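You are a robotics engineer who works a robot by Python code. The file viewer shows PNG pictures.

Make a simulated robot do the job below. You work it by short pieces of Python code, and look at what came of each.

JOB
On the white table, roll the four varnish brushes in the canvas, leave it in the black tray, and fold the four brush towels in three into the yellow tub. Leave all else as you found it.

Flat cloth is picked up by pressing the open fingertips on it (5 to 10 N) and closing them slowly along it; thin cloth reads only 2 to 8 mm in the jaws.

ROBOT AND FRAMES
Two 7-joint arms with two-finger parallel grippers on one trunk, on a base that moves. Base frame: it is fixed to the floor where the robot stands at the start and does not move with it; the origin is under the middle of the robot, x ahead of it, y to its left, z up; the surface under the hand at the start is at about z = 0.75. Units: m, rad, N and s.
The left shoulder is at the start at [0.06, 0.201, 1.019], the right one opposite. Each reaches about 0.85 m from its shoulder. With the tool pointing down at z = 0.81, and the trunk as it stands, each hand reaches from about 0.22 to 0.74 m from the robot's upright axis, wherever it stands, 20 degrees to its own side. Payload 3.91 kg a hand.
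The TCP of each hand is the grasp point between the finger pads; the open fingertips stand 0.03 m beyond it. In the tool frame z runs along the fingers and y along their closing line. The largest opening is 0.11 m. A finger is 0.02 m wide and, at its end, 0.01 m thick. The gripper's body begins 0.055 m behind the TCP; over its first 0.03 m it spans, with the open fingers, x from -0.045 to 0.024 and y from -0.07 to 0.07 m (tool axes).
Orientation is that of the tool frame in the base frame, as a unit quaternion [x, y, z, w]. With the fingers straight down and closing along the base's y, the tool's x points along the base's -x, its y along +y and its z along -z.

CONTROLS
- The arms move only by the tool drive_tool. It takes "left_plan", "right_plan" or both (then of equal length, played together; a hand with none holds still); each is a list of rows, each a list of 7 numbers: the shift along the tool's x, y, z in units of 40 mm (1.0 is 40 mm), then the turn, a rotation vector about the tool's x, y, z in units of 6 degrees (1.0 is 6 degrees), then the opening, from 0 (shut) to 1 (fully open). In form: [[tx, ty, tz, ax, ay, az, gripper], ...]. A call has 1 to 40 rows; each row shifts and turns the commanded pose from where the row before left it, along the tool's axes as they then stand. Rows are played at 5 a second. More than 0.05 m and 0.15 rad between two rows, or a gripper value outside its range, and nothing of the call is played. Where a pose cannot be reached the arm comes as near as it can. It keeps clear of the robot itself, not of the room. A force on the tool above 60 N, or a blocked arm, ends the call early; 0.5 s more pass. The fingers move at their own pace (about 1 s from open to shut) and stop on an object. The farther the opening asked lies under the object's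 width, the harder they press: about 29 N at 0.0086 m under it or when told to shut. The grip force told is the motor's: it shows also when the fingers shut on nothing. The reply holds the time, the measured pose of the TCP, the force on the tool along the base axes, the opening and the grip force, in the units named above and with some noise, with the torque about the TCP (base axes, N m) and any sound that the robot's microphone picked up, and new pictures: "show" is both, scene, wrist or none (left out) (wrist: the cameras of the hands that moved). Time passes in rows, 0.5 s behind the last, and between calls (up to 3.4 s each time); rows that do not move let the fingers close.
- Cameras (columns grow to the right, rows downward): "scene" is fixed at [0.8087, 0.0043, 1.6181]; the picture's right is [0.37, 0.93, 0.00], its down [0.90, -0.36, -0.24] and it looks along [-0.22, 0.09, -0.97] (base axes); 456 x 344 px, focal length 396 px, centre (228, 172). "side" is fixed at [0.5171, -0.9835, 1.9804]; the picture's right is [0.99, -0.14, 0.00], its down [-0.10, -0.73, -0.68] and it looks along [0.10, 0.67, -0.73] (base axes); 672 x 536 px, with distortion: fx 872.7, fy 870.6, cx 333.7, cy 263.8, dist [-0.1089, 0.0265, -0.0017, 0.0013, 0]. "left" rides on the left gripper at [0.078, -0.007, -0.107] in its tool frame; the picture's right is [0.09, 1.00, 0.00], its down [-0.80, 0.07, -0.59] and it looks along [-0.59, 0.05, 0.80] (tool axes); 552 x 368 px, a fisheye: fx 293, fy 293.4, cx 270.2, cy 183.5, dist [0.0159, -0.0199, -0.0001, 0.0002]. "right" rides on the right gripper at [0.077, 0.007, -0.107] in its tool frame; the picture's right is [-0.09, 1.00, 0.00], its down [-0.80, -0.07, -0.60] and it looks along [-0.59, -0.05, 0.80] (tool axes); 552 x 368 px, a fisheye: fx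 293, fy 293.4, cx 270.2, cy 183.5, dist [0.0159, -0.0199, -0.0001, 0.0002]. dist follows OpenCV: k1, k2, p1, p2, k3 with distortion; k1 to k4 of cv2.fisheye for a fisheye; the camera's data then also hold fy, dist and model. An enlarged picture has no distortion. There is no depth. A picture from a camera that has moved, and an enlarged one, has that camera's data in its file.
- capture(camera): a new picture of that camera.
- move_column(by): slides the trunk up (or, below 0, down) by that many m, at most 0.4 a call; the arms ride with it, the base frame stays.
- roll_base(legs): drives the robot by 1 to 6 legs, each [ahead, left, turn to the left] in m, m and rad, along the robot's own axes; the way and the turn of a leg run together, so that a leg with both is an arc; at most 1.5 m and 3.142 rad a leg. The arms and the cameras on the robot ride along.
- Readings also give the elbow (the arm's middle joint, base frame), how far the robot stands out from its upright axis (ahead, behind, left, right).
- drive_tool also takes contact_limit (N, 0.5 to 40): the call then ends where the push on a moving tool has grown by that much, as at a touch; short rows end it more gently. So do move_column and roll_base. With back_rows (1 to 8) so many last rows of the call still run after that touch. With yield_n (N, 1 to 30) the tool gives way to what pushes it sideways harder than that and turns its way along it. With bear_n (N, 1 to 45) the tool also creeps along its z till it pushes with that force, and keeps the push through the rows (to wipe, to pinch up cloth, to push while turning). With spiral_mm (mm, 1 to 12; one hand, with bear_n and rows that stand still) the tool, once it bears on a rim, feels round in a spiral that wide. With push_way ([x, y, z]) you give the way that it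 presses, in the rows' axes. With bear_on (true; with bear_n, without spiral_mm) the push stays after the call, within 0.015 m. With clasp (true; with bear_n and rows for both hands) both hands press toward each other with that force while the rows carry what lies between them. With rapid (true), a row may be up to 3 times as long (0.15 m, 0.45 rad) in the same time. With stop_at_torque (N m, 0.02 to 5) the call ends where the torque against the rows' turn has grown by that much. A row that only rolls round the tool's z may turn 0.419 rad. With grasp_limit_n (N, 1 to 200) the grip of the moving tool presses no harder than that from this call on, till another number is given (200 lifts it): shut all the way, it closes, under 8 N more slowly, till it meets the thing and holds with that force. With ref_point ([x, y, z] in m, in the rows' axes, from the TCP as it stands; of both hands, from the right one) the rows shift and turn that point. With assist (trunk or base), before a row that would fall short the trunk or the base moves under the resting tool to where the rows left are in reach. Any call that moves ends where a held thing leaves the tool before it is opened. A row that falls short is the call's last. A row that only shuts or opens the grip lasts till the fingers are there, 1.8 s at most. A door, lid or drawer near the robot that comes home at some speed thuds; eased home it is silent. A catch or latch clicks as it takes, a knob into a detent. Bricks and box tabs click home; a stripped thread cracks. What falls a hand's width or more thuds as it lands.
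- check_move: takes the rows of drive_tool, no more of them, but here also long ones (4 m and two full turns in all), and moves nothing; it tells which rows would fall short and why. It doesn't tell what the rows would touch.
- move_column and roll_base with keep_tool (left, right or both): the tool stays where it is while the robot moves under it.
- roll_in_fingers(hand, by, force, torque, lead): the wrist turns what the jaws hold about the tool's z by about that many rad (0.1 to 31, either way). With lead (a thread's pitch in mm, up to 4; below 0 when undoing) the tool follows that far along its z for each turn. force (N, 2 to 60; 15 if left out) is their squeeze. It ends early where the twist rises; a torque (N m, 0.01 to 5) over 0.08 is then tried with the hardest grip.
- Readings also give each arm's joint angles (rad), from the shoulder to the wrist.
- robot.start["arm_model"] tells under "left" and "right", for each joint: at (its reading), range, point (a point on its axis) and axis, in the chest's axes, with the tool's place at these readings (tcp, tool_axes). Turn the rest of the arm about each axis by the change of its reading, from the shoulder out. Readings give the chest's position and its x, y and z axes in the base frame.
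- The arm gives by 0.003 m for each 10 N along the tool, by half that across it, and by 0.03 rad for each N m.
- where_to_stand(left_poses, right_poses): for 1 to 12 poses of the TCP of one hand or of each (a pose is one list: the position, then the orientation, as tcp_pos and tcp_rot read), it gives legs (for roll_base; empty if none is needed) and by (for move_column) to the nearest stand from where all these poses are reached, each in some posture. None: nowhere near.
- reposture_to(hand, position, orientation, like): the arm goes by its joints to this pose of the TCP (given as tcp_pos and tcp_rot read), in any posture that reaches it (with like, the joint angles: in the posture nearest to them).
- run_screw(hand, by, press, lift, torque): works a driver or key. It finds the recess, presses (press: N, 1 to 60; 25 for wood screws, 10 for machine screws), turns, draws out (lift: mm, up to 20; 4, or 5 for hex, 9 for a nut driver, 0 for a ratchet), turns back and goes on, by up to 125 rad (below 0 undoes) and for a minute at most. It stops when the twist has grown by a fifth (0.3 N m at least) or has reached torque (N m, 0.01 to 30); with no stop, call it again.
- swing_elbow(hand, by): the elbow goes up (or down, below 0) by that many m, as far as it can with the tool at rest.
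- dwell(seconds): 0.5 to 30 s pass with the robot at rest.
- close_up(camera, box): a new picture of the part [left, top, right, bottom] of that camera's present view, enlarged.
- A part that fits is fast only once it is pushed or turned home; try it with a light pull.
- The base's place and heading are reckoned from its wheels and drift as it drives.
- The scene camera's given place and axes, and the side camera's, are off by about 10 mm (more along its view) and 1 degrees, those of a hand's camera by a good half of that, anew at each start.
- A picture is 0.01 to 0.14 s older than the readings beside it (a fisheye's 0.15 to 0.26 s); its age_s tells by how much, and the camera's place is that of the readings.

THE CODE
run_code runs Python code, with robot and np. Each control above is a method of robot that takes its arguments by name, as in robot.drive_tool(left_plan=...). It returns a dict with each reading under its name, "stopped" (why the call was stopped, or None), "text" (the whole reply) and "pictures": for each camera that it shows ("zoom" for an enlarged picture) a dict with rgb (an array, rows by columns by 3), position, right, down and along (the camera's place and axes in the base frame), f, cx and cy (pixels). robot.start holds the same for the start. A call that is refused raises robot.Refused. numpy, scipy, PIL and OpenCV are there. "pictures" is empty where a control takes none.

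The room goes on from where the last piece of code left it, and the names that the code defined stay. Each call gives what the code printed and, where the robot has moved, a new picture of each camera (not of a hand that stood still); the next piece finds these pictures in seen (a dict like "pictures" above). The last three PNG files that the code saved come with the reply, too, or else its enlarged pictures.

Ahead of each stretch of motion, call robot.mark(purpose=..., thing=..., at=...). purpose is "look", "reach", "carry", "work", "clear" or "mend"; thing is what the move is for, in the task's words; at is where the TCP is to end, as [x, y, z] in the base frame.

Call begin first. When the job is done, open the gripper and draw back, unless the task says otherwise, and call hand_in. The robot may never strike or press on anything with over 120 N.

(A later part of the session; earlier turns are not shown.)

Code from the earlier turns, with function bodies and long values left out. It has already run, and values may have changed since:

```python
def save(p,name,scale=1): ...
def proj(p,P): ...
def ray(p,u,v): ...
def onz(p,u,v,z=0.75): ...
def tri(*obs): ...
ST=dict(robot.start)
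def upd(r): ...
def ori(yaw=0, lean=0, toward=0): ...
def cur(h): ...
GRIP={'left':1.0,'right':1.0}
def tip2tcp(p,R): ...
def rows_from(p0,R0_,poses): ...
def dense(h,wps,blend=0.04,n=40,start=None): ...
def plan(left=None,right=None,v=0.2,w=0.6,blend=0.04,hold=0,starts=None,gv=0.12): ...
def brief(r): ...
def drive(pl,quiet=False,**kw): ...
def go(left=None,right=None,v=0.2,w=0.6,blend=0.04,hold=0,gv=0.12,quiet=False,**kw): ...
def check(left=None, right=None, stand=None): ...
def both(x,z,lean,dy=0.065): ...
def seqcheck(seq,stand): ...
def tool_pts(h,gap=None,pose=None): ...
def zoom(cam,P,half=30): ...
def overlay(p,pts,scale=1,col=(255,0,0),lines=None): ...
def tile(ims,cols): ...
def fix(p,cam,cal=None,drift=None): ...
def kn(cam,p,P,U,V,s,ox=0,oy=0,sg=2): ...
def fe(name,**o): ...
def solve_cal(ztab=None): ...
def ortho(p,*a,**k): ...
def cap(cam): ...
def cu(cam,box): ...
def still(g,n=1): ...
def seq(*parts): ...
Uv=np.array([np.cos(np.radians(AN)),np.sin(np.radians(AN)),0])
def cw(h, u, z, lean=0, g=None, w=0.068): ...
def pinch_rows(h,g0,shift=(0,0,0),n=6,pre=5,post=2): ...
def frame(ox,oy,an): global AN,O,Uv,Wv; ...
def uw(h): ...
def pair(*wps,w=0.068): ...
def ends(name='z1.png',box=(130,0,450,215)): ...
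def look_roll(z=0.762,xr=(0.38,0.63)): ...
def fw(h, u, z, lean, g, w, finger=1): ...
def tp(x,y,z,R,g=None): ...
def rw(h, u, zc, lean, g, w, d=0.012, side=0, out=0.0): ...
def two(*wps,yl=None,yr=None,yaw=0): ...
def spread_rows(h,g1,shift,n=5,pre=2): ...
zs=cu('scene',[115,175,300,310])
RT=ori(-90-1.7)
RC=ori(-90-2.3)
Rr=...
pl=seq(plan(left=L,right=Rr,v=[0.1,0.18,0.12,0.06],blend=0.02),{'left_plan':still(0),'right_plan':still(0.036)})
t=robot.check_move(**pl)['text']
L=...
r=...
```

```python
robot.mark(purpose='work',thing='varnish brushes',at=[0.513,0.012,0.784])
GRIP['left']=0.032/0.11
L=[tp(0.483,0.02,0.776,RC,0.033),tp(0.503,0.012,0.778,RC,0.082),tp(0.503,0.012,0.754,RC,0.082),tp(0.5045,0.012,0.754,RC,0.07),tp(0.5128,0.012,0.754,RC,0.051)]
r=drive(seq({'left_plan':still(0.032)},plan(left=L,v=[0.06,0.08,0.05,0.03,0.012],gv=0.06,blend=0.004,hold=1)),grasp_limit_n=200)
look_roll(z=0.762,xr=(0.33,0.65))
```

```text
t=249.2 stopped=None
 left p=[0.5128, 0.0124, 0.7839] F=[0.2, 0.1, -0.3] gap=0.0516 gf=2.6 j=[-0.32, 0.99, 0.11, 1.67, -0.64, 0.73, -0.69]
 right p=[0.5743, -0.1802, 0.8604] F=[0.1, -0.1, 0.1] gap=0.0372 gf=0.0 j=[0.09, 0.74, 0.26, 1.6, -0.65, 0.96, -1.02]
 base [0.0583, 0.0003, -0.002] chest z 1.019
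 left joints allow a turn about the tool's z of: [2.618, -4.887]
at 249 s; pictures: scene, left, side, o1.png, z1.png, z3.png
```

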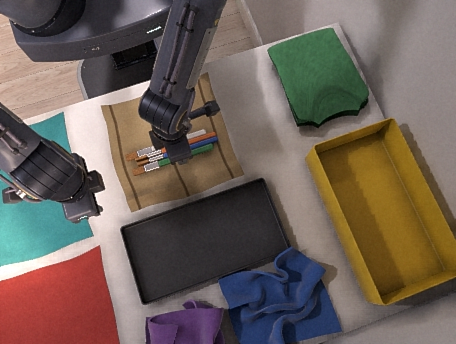

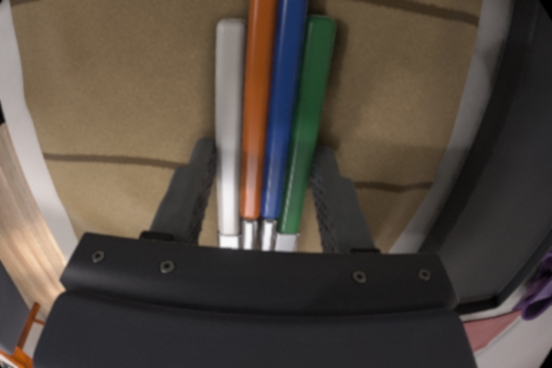

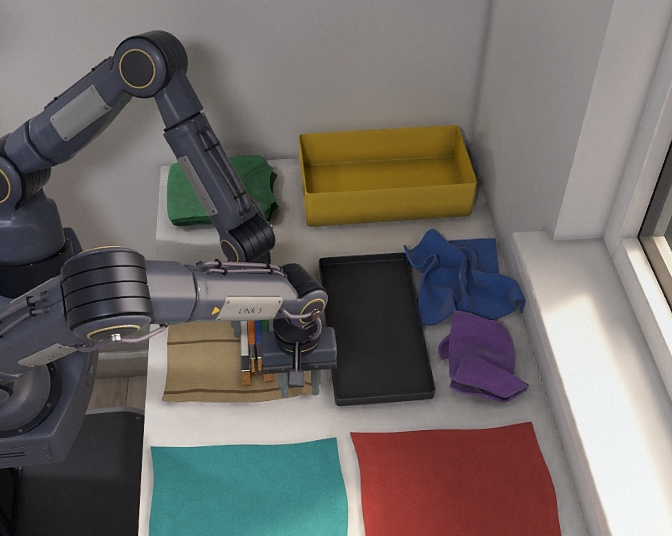

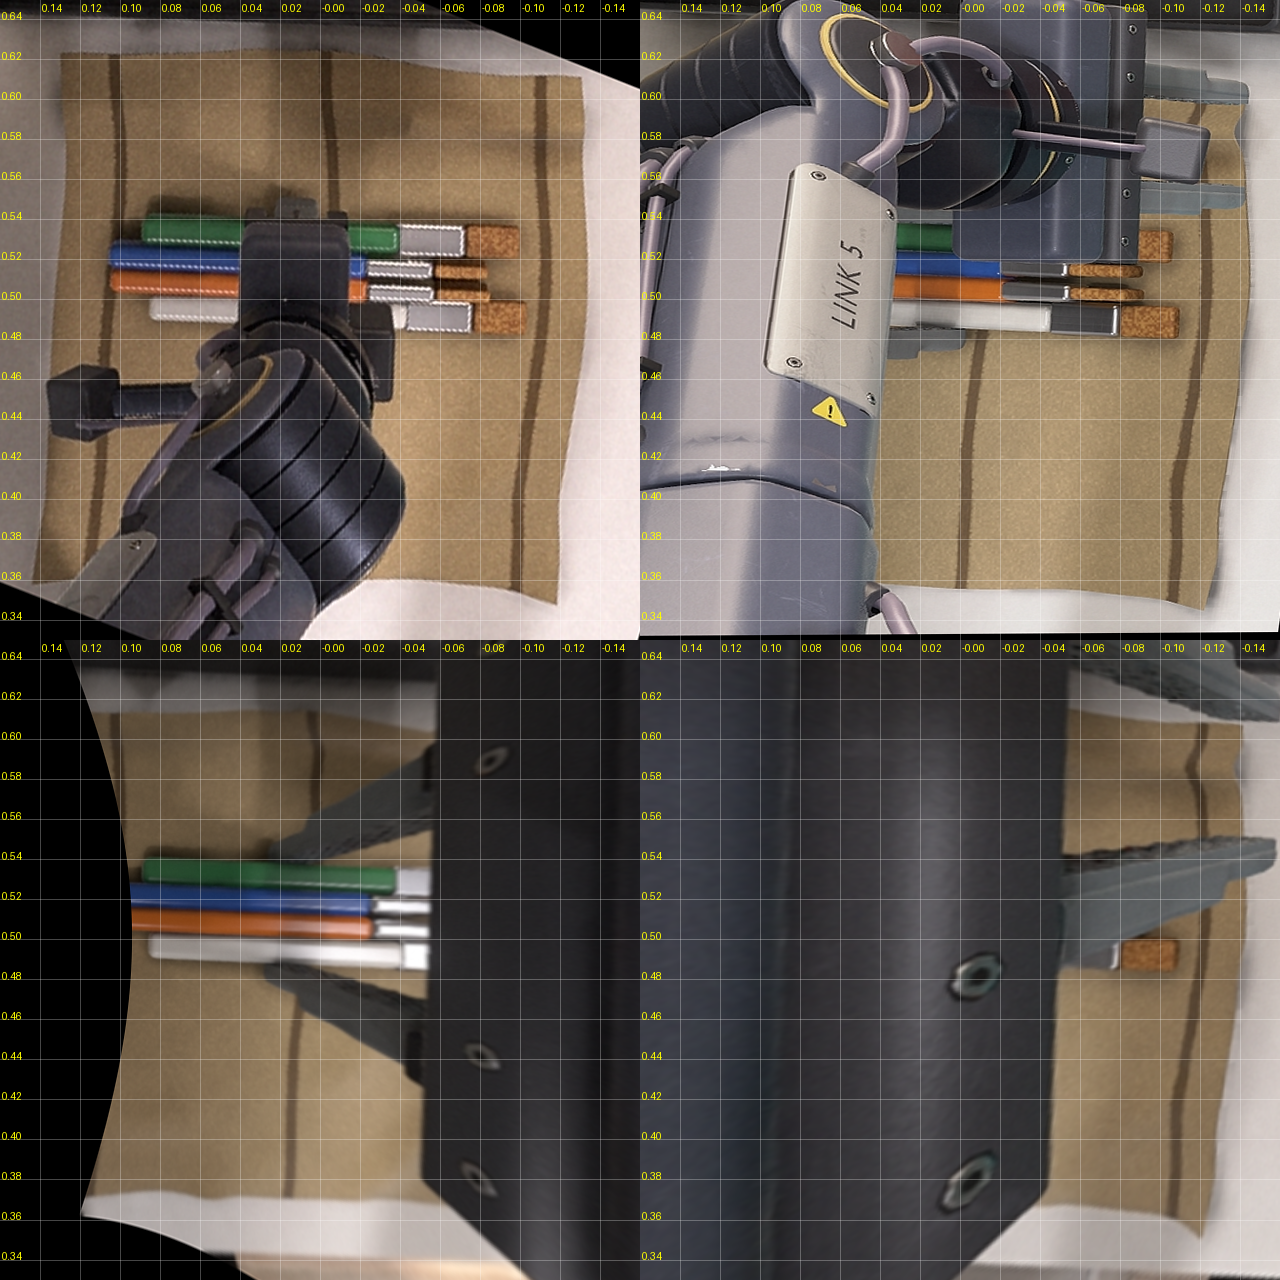

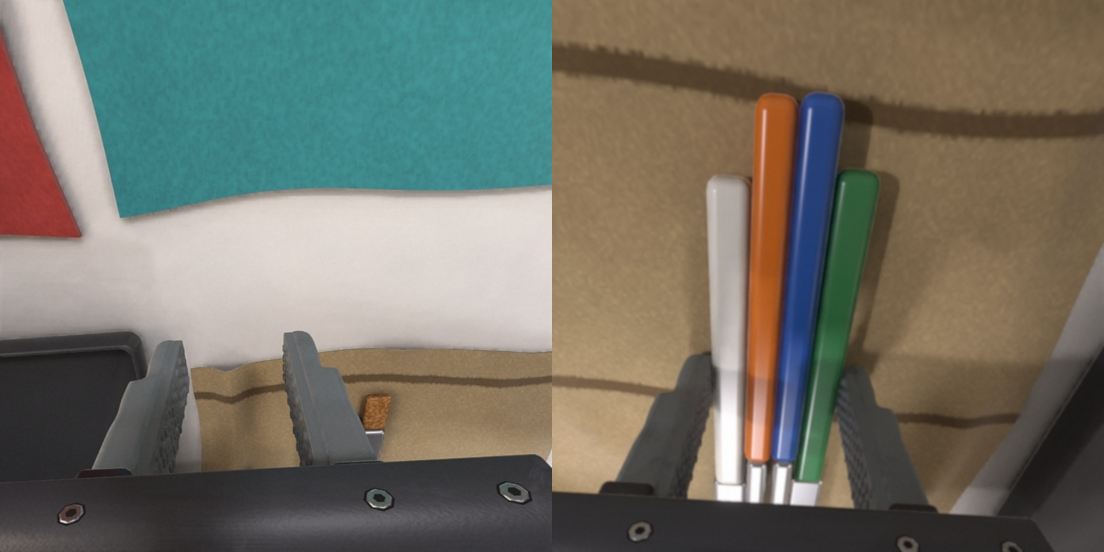

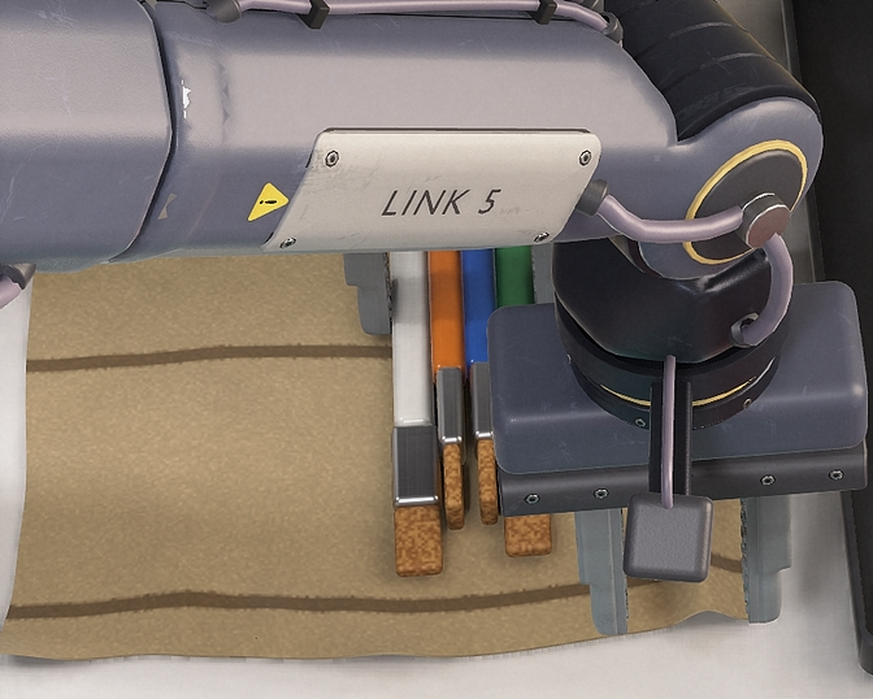

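```python
frame(0.513,0.012,-1.8)
WL,WR=0.078,0.095
robot.mark(purpose='reach',thing='canvas',at=list(cw('right',0.074,0.752,0,None,WR)[0]))
GRIP['left']=0.06/0.11
L=[tp(0.5128,0.012,0.79,RC,0.06),cw('left',0.079,0.795,0,0.036,WL),cw('left',0.079,0.7535,0,0.036,WL)]
Rr=[tp(0.577,-0.155,0.825,ori(88),0.036),cw('right',0.074,0.795,0,0.036,WR),cw('right',0.074,0.7535,0,0.036,WR)]
r=drive(seq({'left_plan':still(0.06),'right_plan':still(0.036)},plan(left=L,right=Rr,v=[0.1,0.16,0.07],blend=0.02)),quiet=True)
robot.mark(purpose='work',thing='canvas',at=list(cw('right',0.06,0.752,0,None,WR)[0]))
r=drive({h+'_plan':pinch_rows(h,0.036,-Uv*0.014,n=6) for h in('left','right')},bear_n=8)
print(uw('left'),uw('right'));look_roll(z=0.762,xr=(0.33,0.65))
```

```text
t=255.0 stopped=None
 left p=[0.5818, 0.0876, 0.7817] F=[1.7, 0.4, 6.5] gap=0.0022 gf=28.8 j=[-0.13, 1.0, 0.11, 1.51, -0.63, 0.8, -0.92]
 right p=[0.5729, -0.0841, 0.7815] F=[2.3, 0.2, 8.0] gap=0.0024 gf=17.1 j=[-0.09, 1.0, 0.19, 1.54, -0.72, 0.82, -0.78]
 base [0.0583, 0.0003, -0.002] chest z 1.019
 left joints allow a turn about the tool's z of: [2.269, -5.061] | right joints allow a turn about the tool's z of: [4.887, -2.443]
[0.0666 0.0778 0.7517] [ 0.0631 -0.0942  0.7515]
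at 255 s; pictures: scene, right, left, side, o1.png, z1.png, z3.png
```

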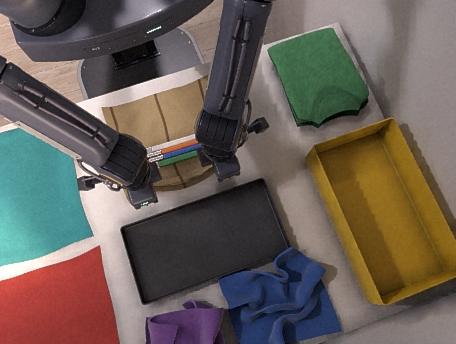

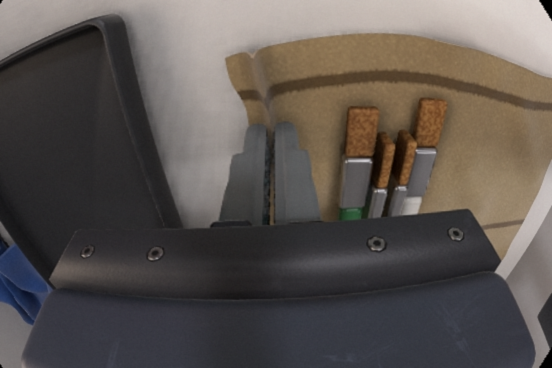

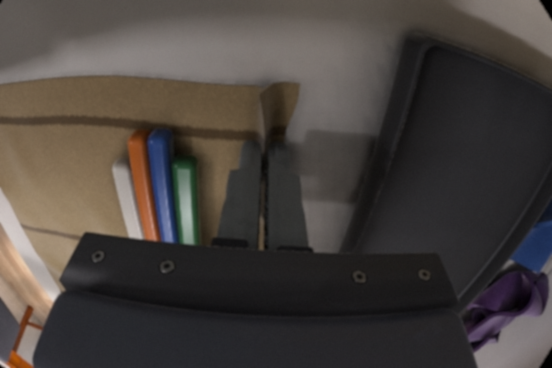

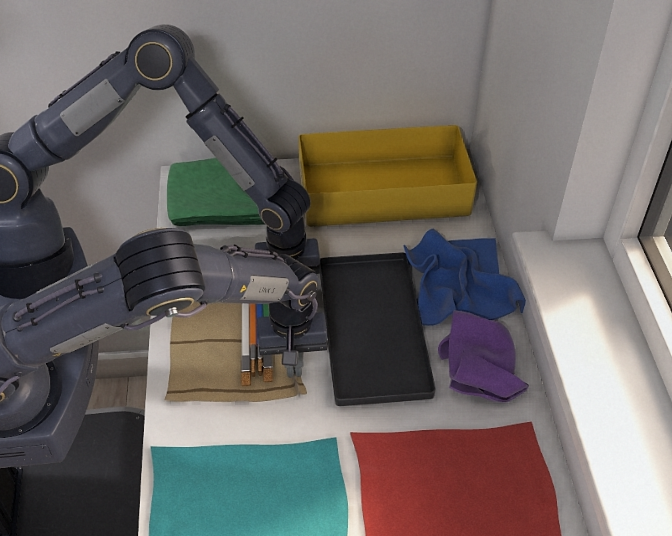

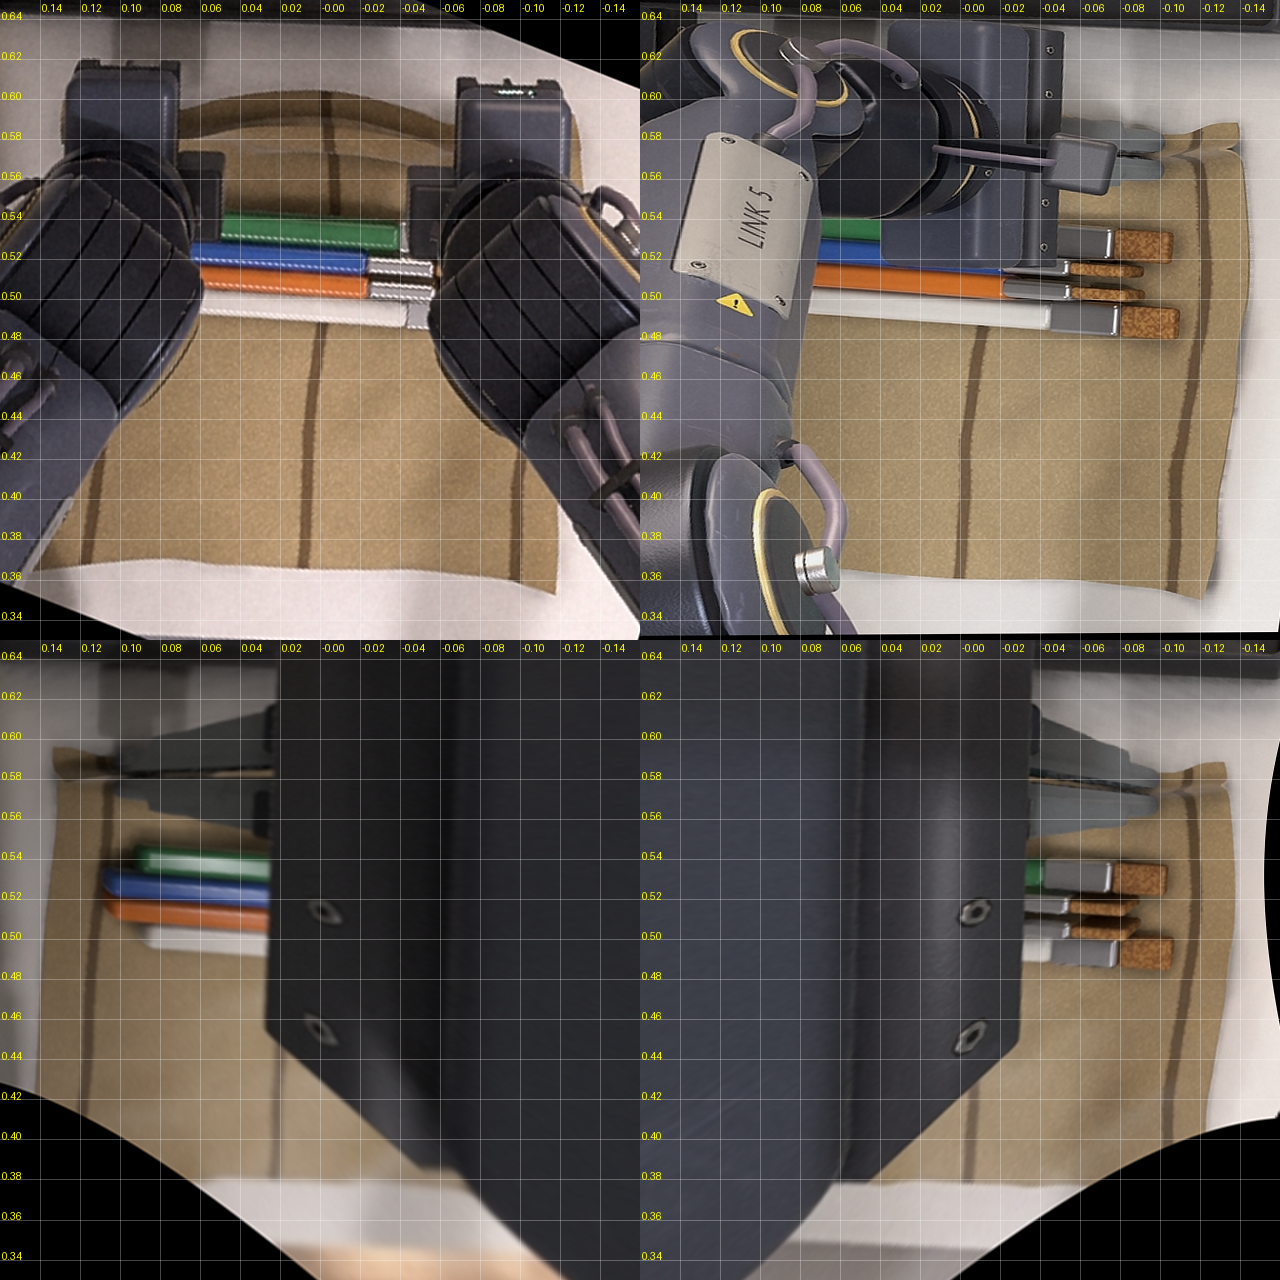

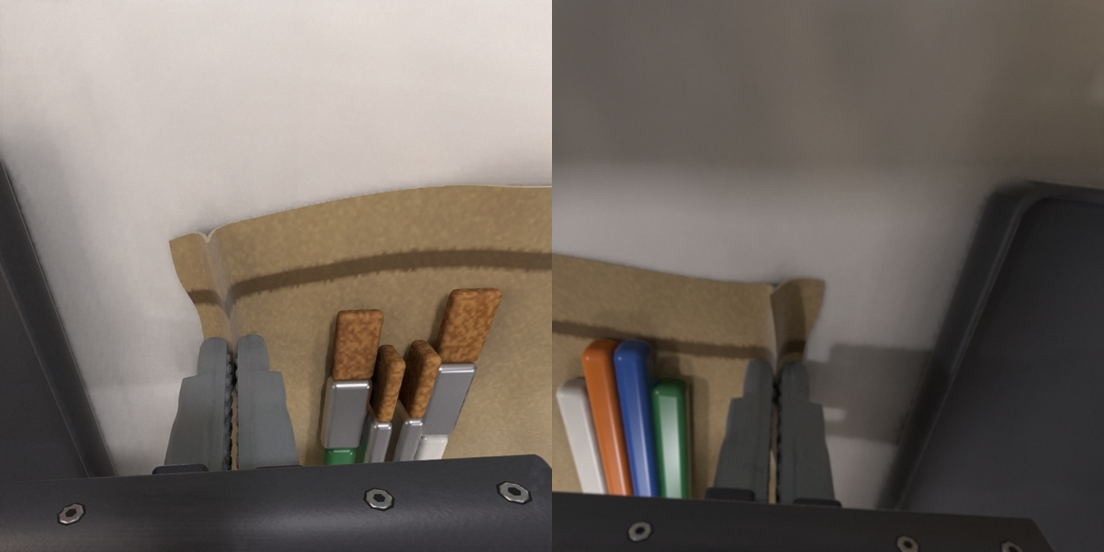

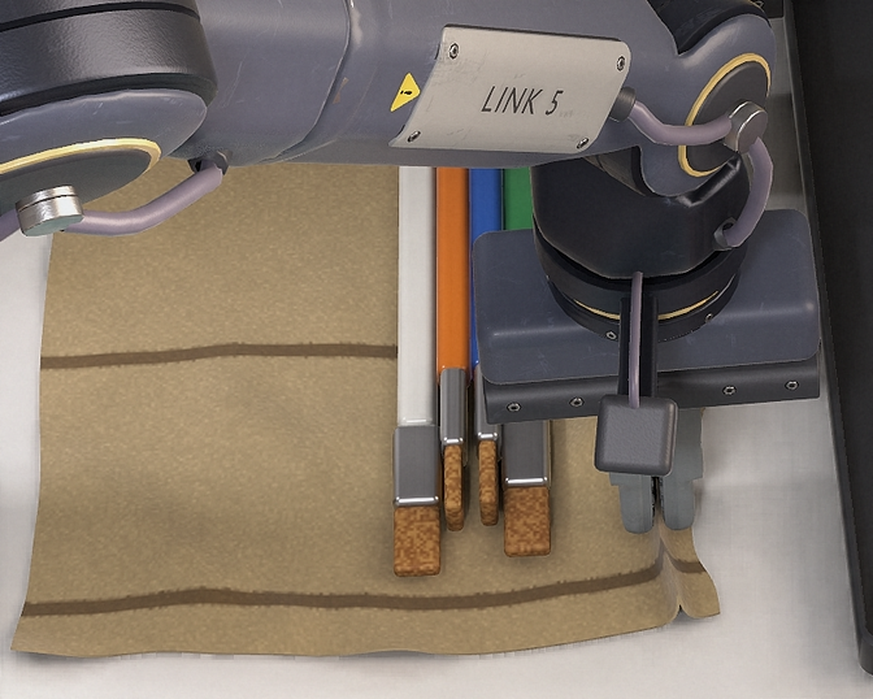

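```python
WL,WR=uw('left')[1],-uw('right')[1]
def LR(*wps,du=(0,0)):
    return dict(left=[cw('left',w[0]+du[0],w[1],w[2],w[3],WL) for w in wps],right=[cw('right',w[0]+du[1],w[1],w[2],w[3],WR) for w in wps])
W=LR((0.060,0.771,-8,0),(0.038,0.788,-25,0),(0.015,0.785,-42,0),(0.003,0.781,-50,0),du=(0.001,-0.001))
robot.mark(purpose='work',thing='canvas',at=list(W['right'][-1][0]))
pl=plan(**W,v=[0.06,0.06,0.05,0.03],w=0.45,blend=0.015);t=robot.check_move(**pl)['text'];print(t)
if t.startswith('every'):
    r=drive(pl);look_roll(z=0.765,xr=(0.33,0.65))
```

```text
every row is in reach
t=259.8 stopped=None
 left p=[0.4964, 0.0911, 0.7971] F=[0.6, 0.0, 0.2] gap=0.0022 gf=29.2 j=[0.06, 1.03, 0.37, 2.33, -2.61, 1.21, 0.89]
 right p=[0.4876, -0.0814, 0.7973] F=[-0.8, -0.2, 0.2] gap=0.0024 gf=17.0 j=[-1.38, 1.57, -0.98, 2.32, -0.09, -0.65, -0.3]
 base [0.0583, 0.0003, -0.002] chest z 1.019
 left joints allow a turn about the tool's z of: [0.524, -3.142] | right joints allow a turn about the tool's z of: [6.283, 0.0]
at 261 s; pictures: scene, right, left, side, o1.png, z1.png, z3.png
```

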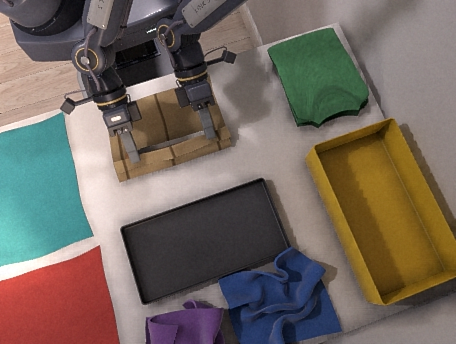

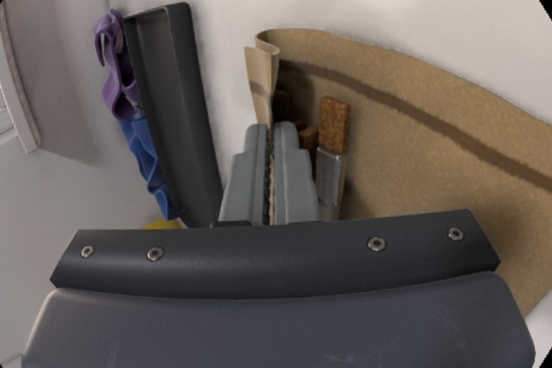

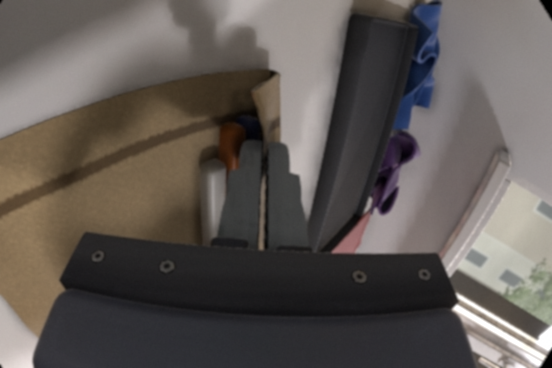

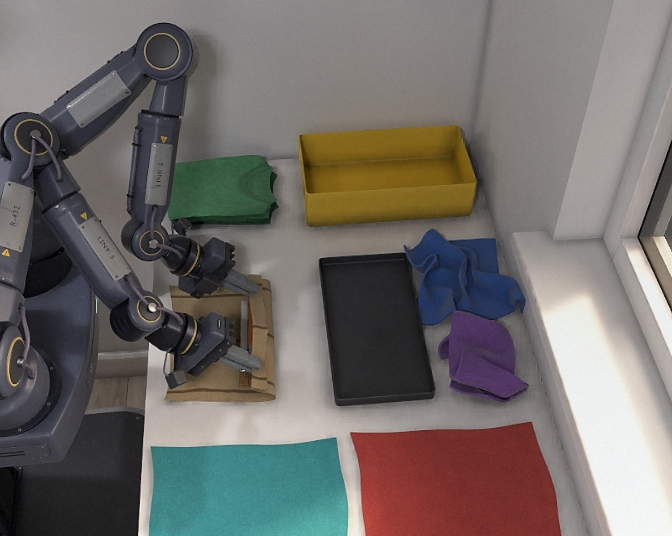

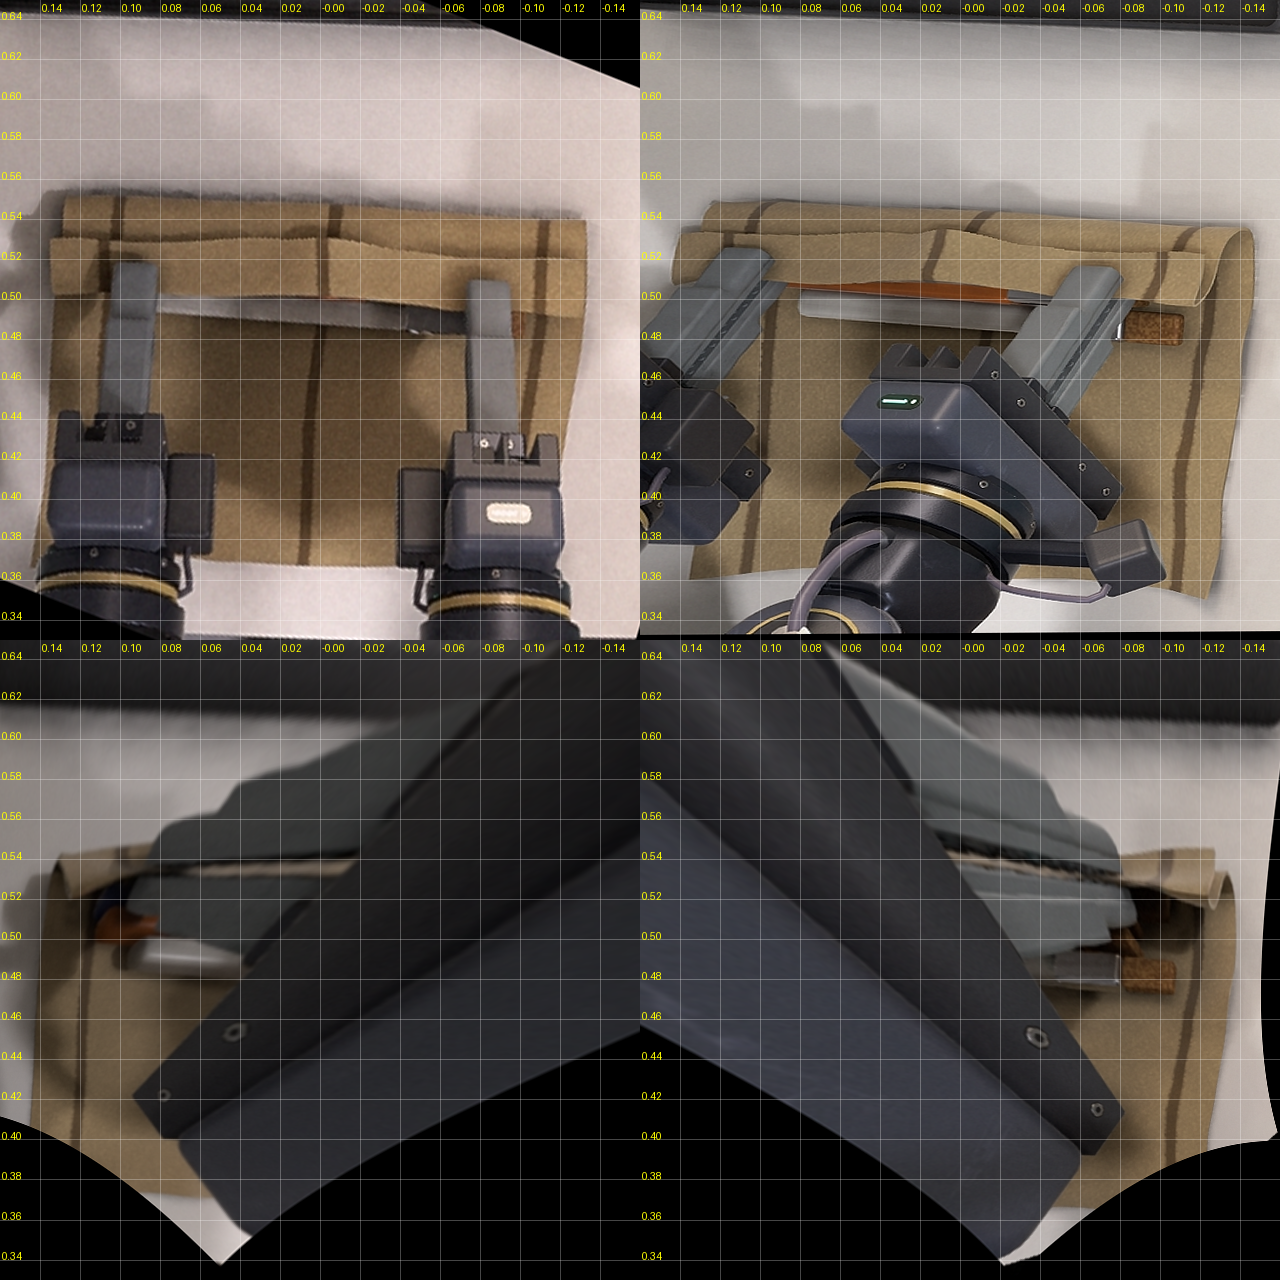

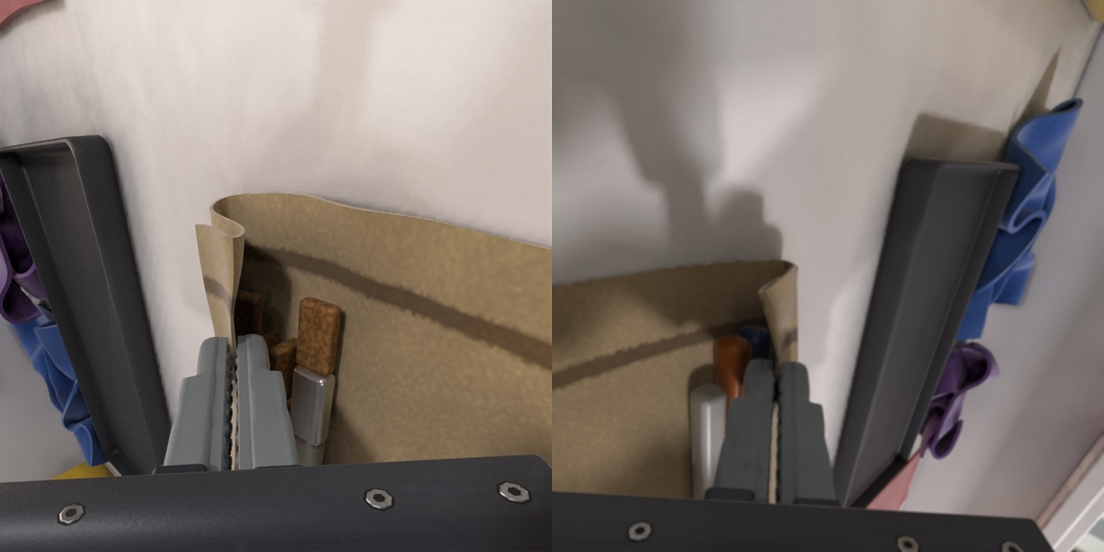

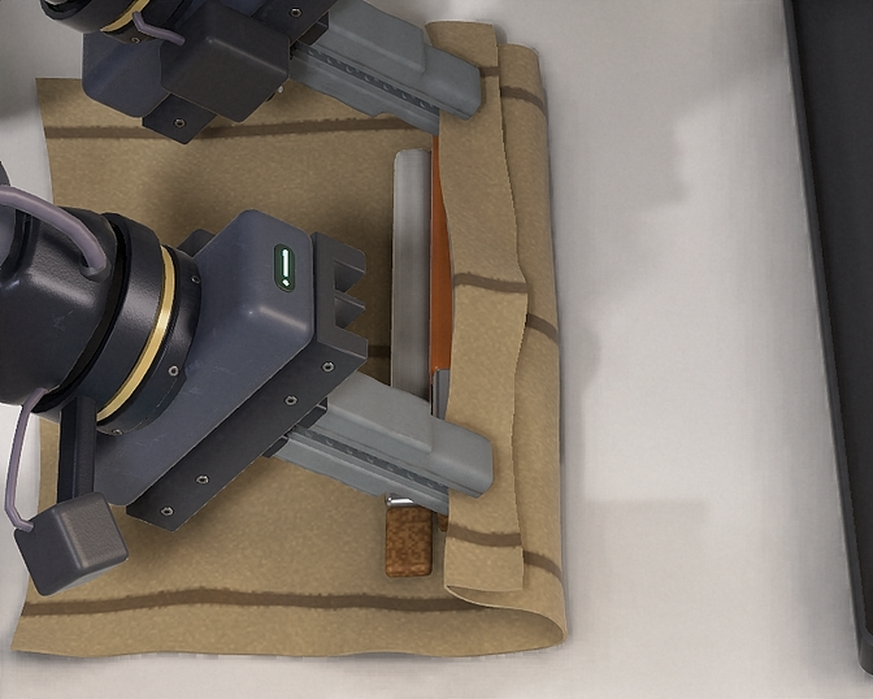

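```python
print(uw('left'),uw('right'),GRIP)
def LRf(*wps,finger=1,du=(0,0)):
    return dict(left=[fw('left',w[0]+du[0],w[1],w[2],w[3],WL,finger) for w in wps],right=[fw('right',w[0]+du[1],w[1],w[2],w[3],WR,finger) for w in wps])
W1=LRf((0.0245,0.8085,-50,0.036),du=(0.001,-0.001))
robot.mark(purpose='work',thing='canvas',at=list(fw('right',-0.011,0.772,0,0.046,WR)[0]))
pl=plan(**W1,v=0.03,gv=0.04,hold=1);t=robot.check_move(**pl)['text'];print(t)
if t.startswith('every'):
    r=drive(pl);ends();save(cu('side',[170,250,330,410]),'z3.png',1.3)
```

```text
[0.0037 0.0784 0.7775] [ 4.000e-04 -9.430e-02  7.779e-01] {'left': 0.0, 'right': 0.0}
every row is in reach
t=262.7 stopped=None
 left p=[0.5064, 0.0898, 0.8139] F=[0.7, 0.1, 0.3] gap=0.0356 gf=0.1 j=[0.06, 0.98, 0.39, 2.31, -2.57, 1.16, 0.86]
 right p=[0.4986, -0.0812, 0.8143] F=[-0.9, -0.5, 0.4] gap=0.0362 gf=0.0 j=[-1.36, 1.51, -1.03, 2.31, -0.15, -0.63, -0.32]
 base [0.0583, 0.0003, -0.002] chest z 1.019
 left joints allow a turn about the tool's z of: [1.222, -3.142] | right joints allow a turn about the tool's z of: [6.283, -0.349]
at 263 s; pictures: scene, right, left, side, z1.png, z3.png
```

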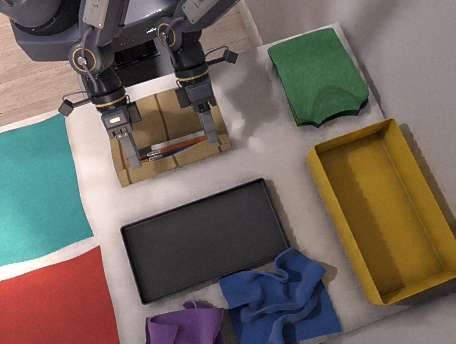

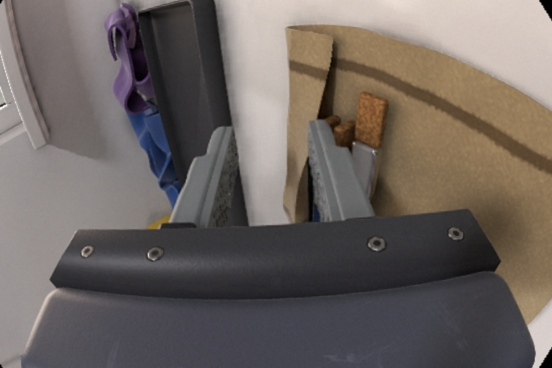

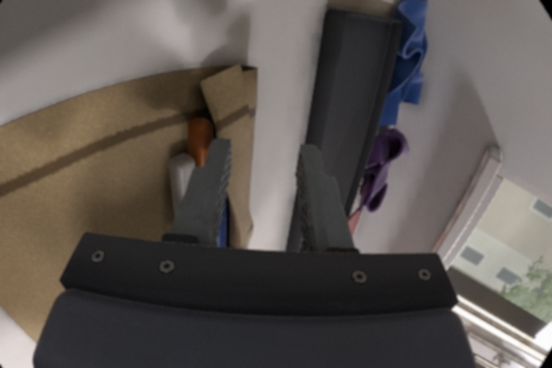

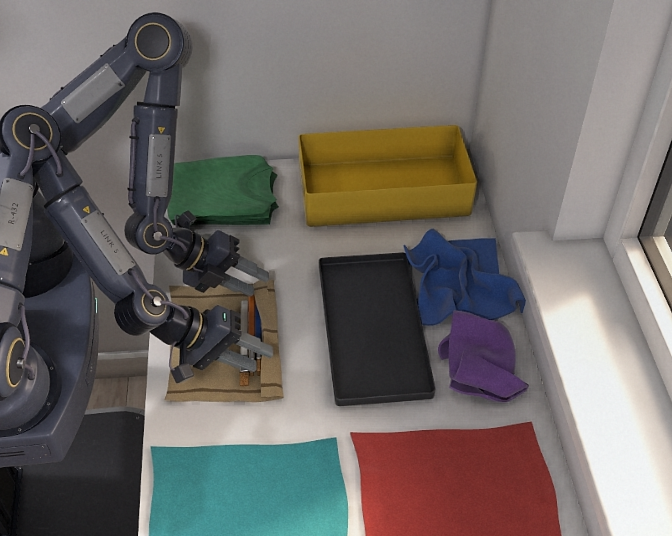

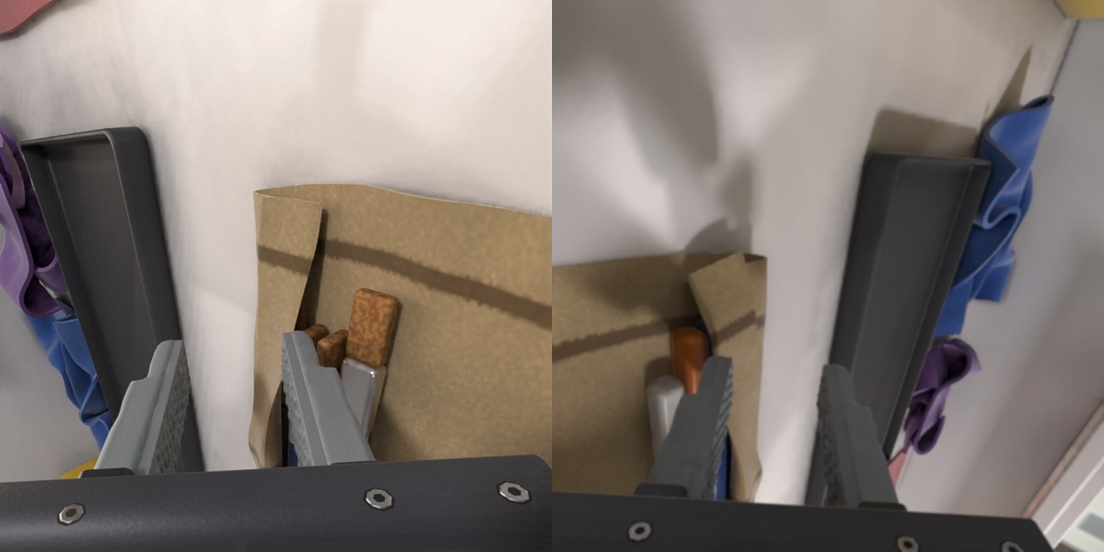

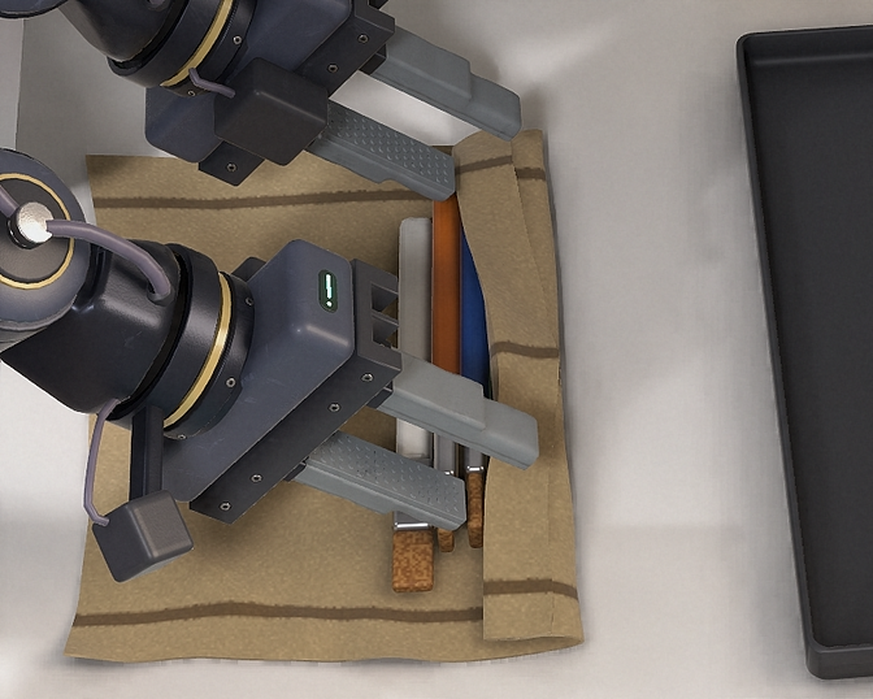

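```python
zs=cu('scene',[100,110,250,215]);zd=cu('side',[215,260,315,415])
tile([ortho(q,(0.46,0.60),(-0.16,0.16),z=0.768,res=0.0003,grid=0.01) for q in(zs,zd)],1).save('o1.png')
save(cu('side',[235,360,295,410]),'z1.png',1.3);save(zs,'z2.png',2.2)
```

```text
at 263 s; pictures: o1.png, z1.png, z2.png
```

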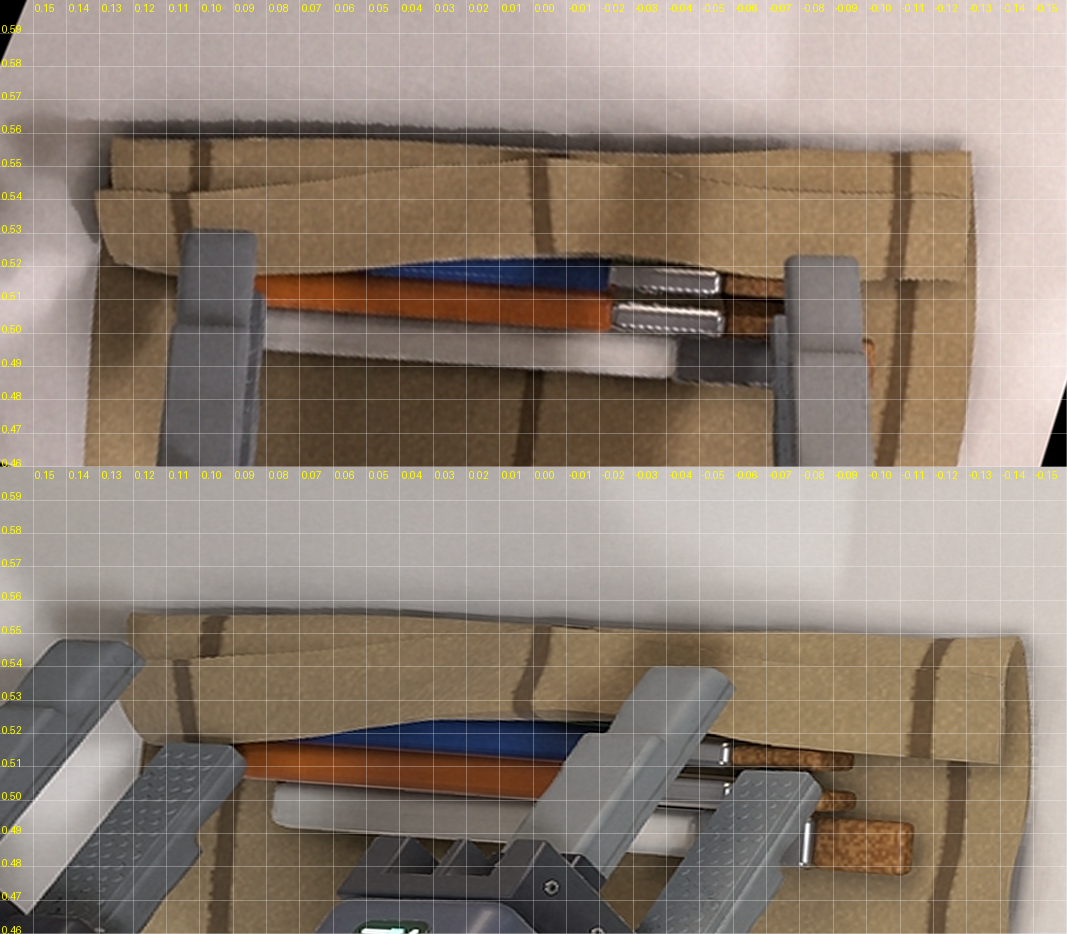

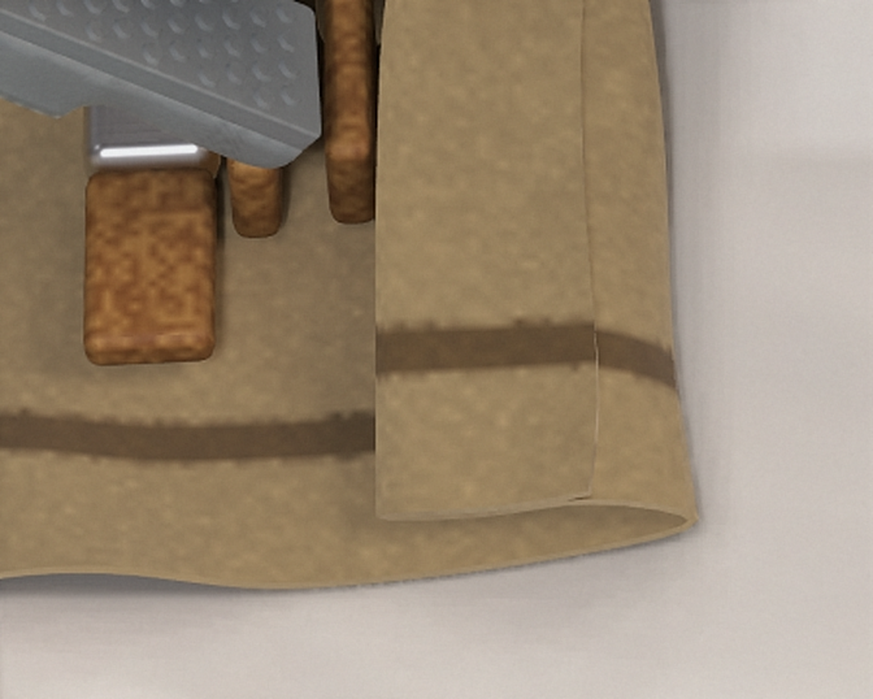

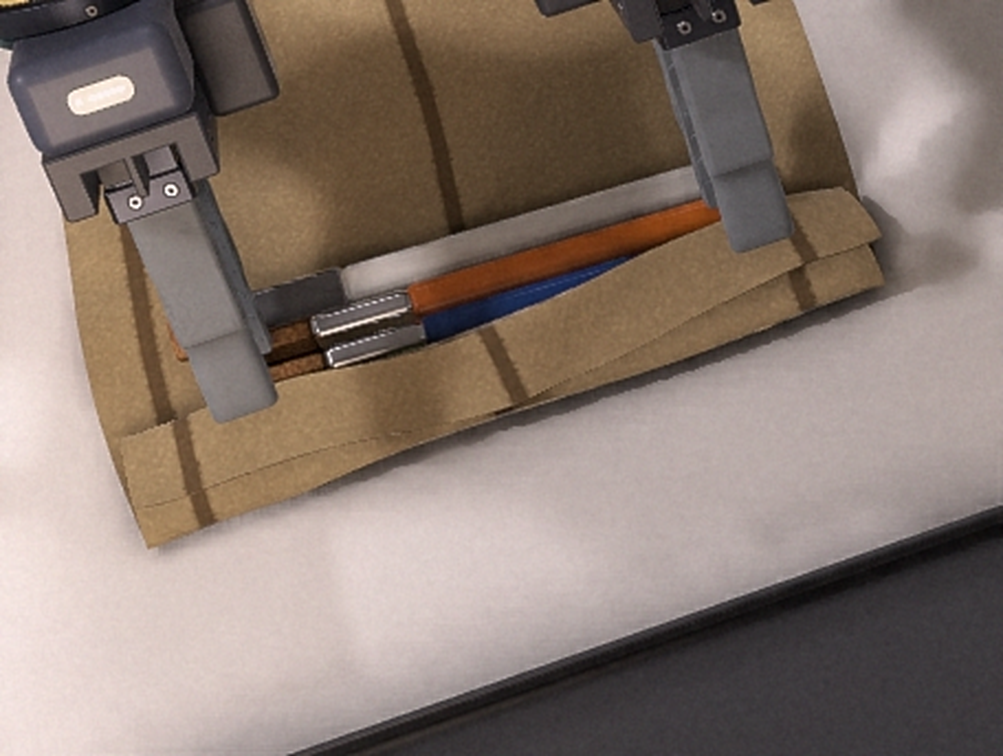

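```python
look_roll()
p=cap('scene');save(p,'s.png',2)
print(ST.keys())
print(cur('left'),cur('right'))
```

```text
dict_keys(['stopped', 'text', 'time_s', 'left_tcp_pos', 'left_tcp_rot', 'left_contact_force', 'left_ft_torque', 'left_finger_gap', 'left_finger_force', 'left_joint angles', 'left_elbow', 'right_tcp_pos', 'right_tcp_rot', 'right_contact_force', 'right_ft_torque', 'right_finger_gap', 'right_finger_force', 'right_joint angles', 'right_elbow', 'trunk travel left (down, up)', 'robot x, y, heading', 'stands out', 'chest position', 'chest axes', 'pictures', 'arm_model', "right joints allow a turn about the tool's z of", 'stopped in row 11 (right hand)', 'left_mean force', 'right_mean force', 'stopped in row 5 (right hand)', "left joints allow a turn about the tool's z of", 'stopped in row 16 (right hand)', 'stopped in row 6 (right hand)', 'stopped in row 5 (left hand)', 'stopped in row 7 (left hand)'])
(array([0.5064, 0.0898, 0.8139]), Rotation.from_matrix(array([[ 0.03466545,  0.64566227,  0.76283585],
                            [ 0.99939022, -0.01920105, -0.02916344],
                            [-0.00418249,  0.76338166, -0.64593417]]))) (array([ 0.4986, -0.0812,  0.8143]), Rotation.from_matrix(array([[-0.0303998 , -0.64228074,  0.76586637],
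                            [-0.99953637,  0.02083941, -0.02219833],
                            [-0.00170264, -0.76618612, -0.64261648]])))
at 263 s; pictures: z1.png, z3.png, s.png
```

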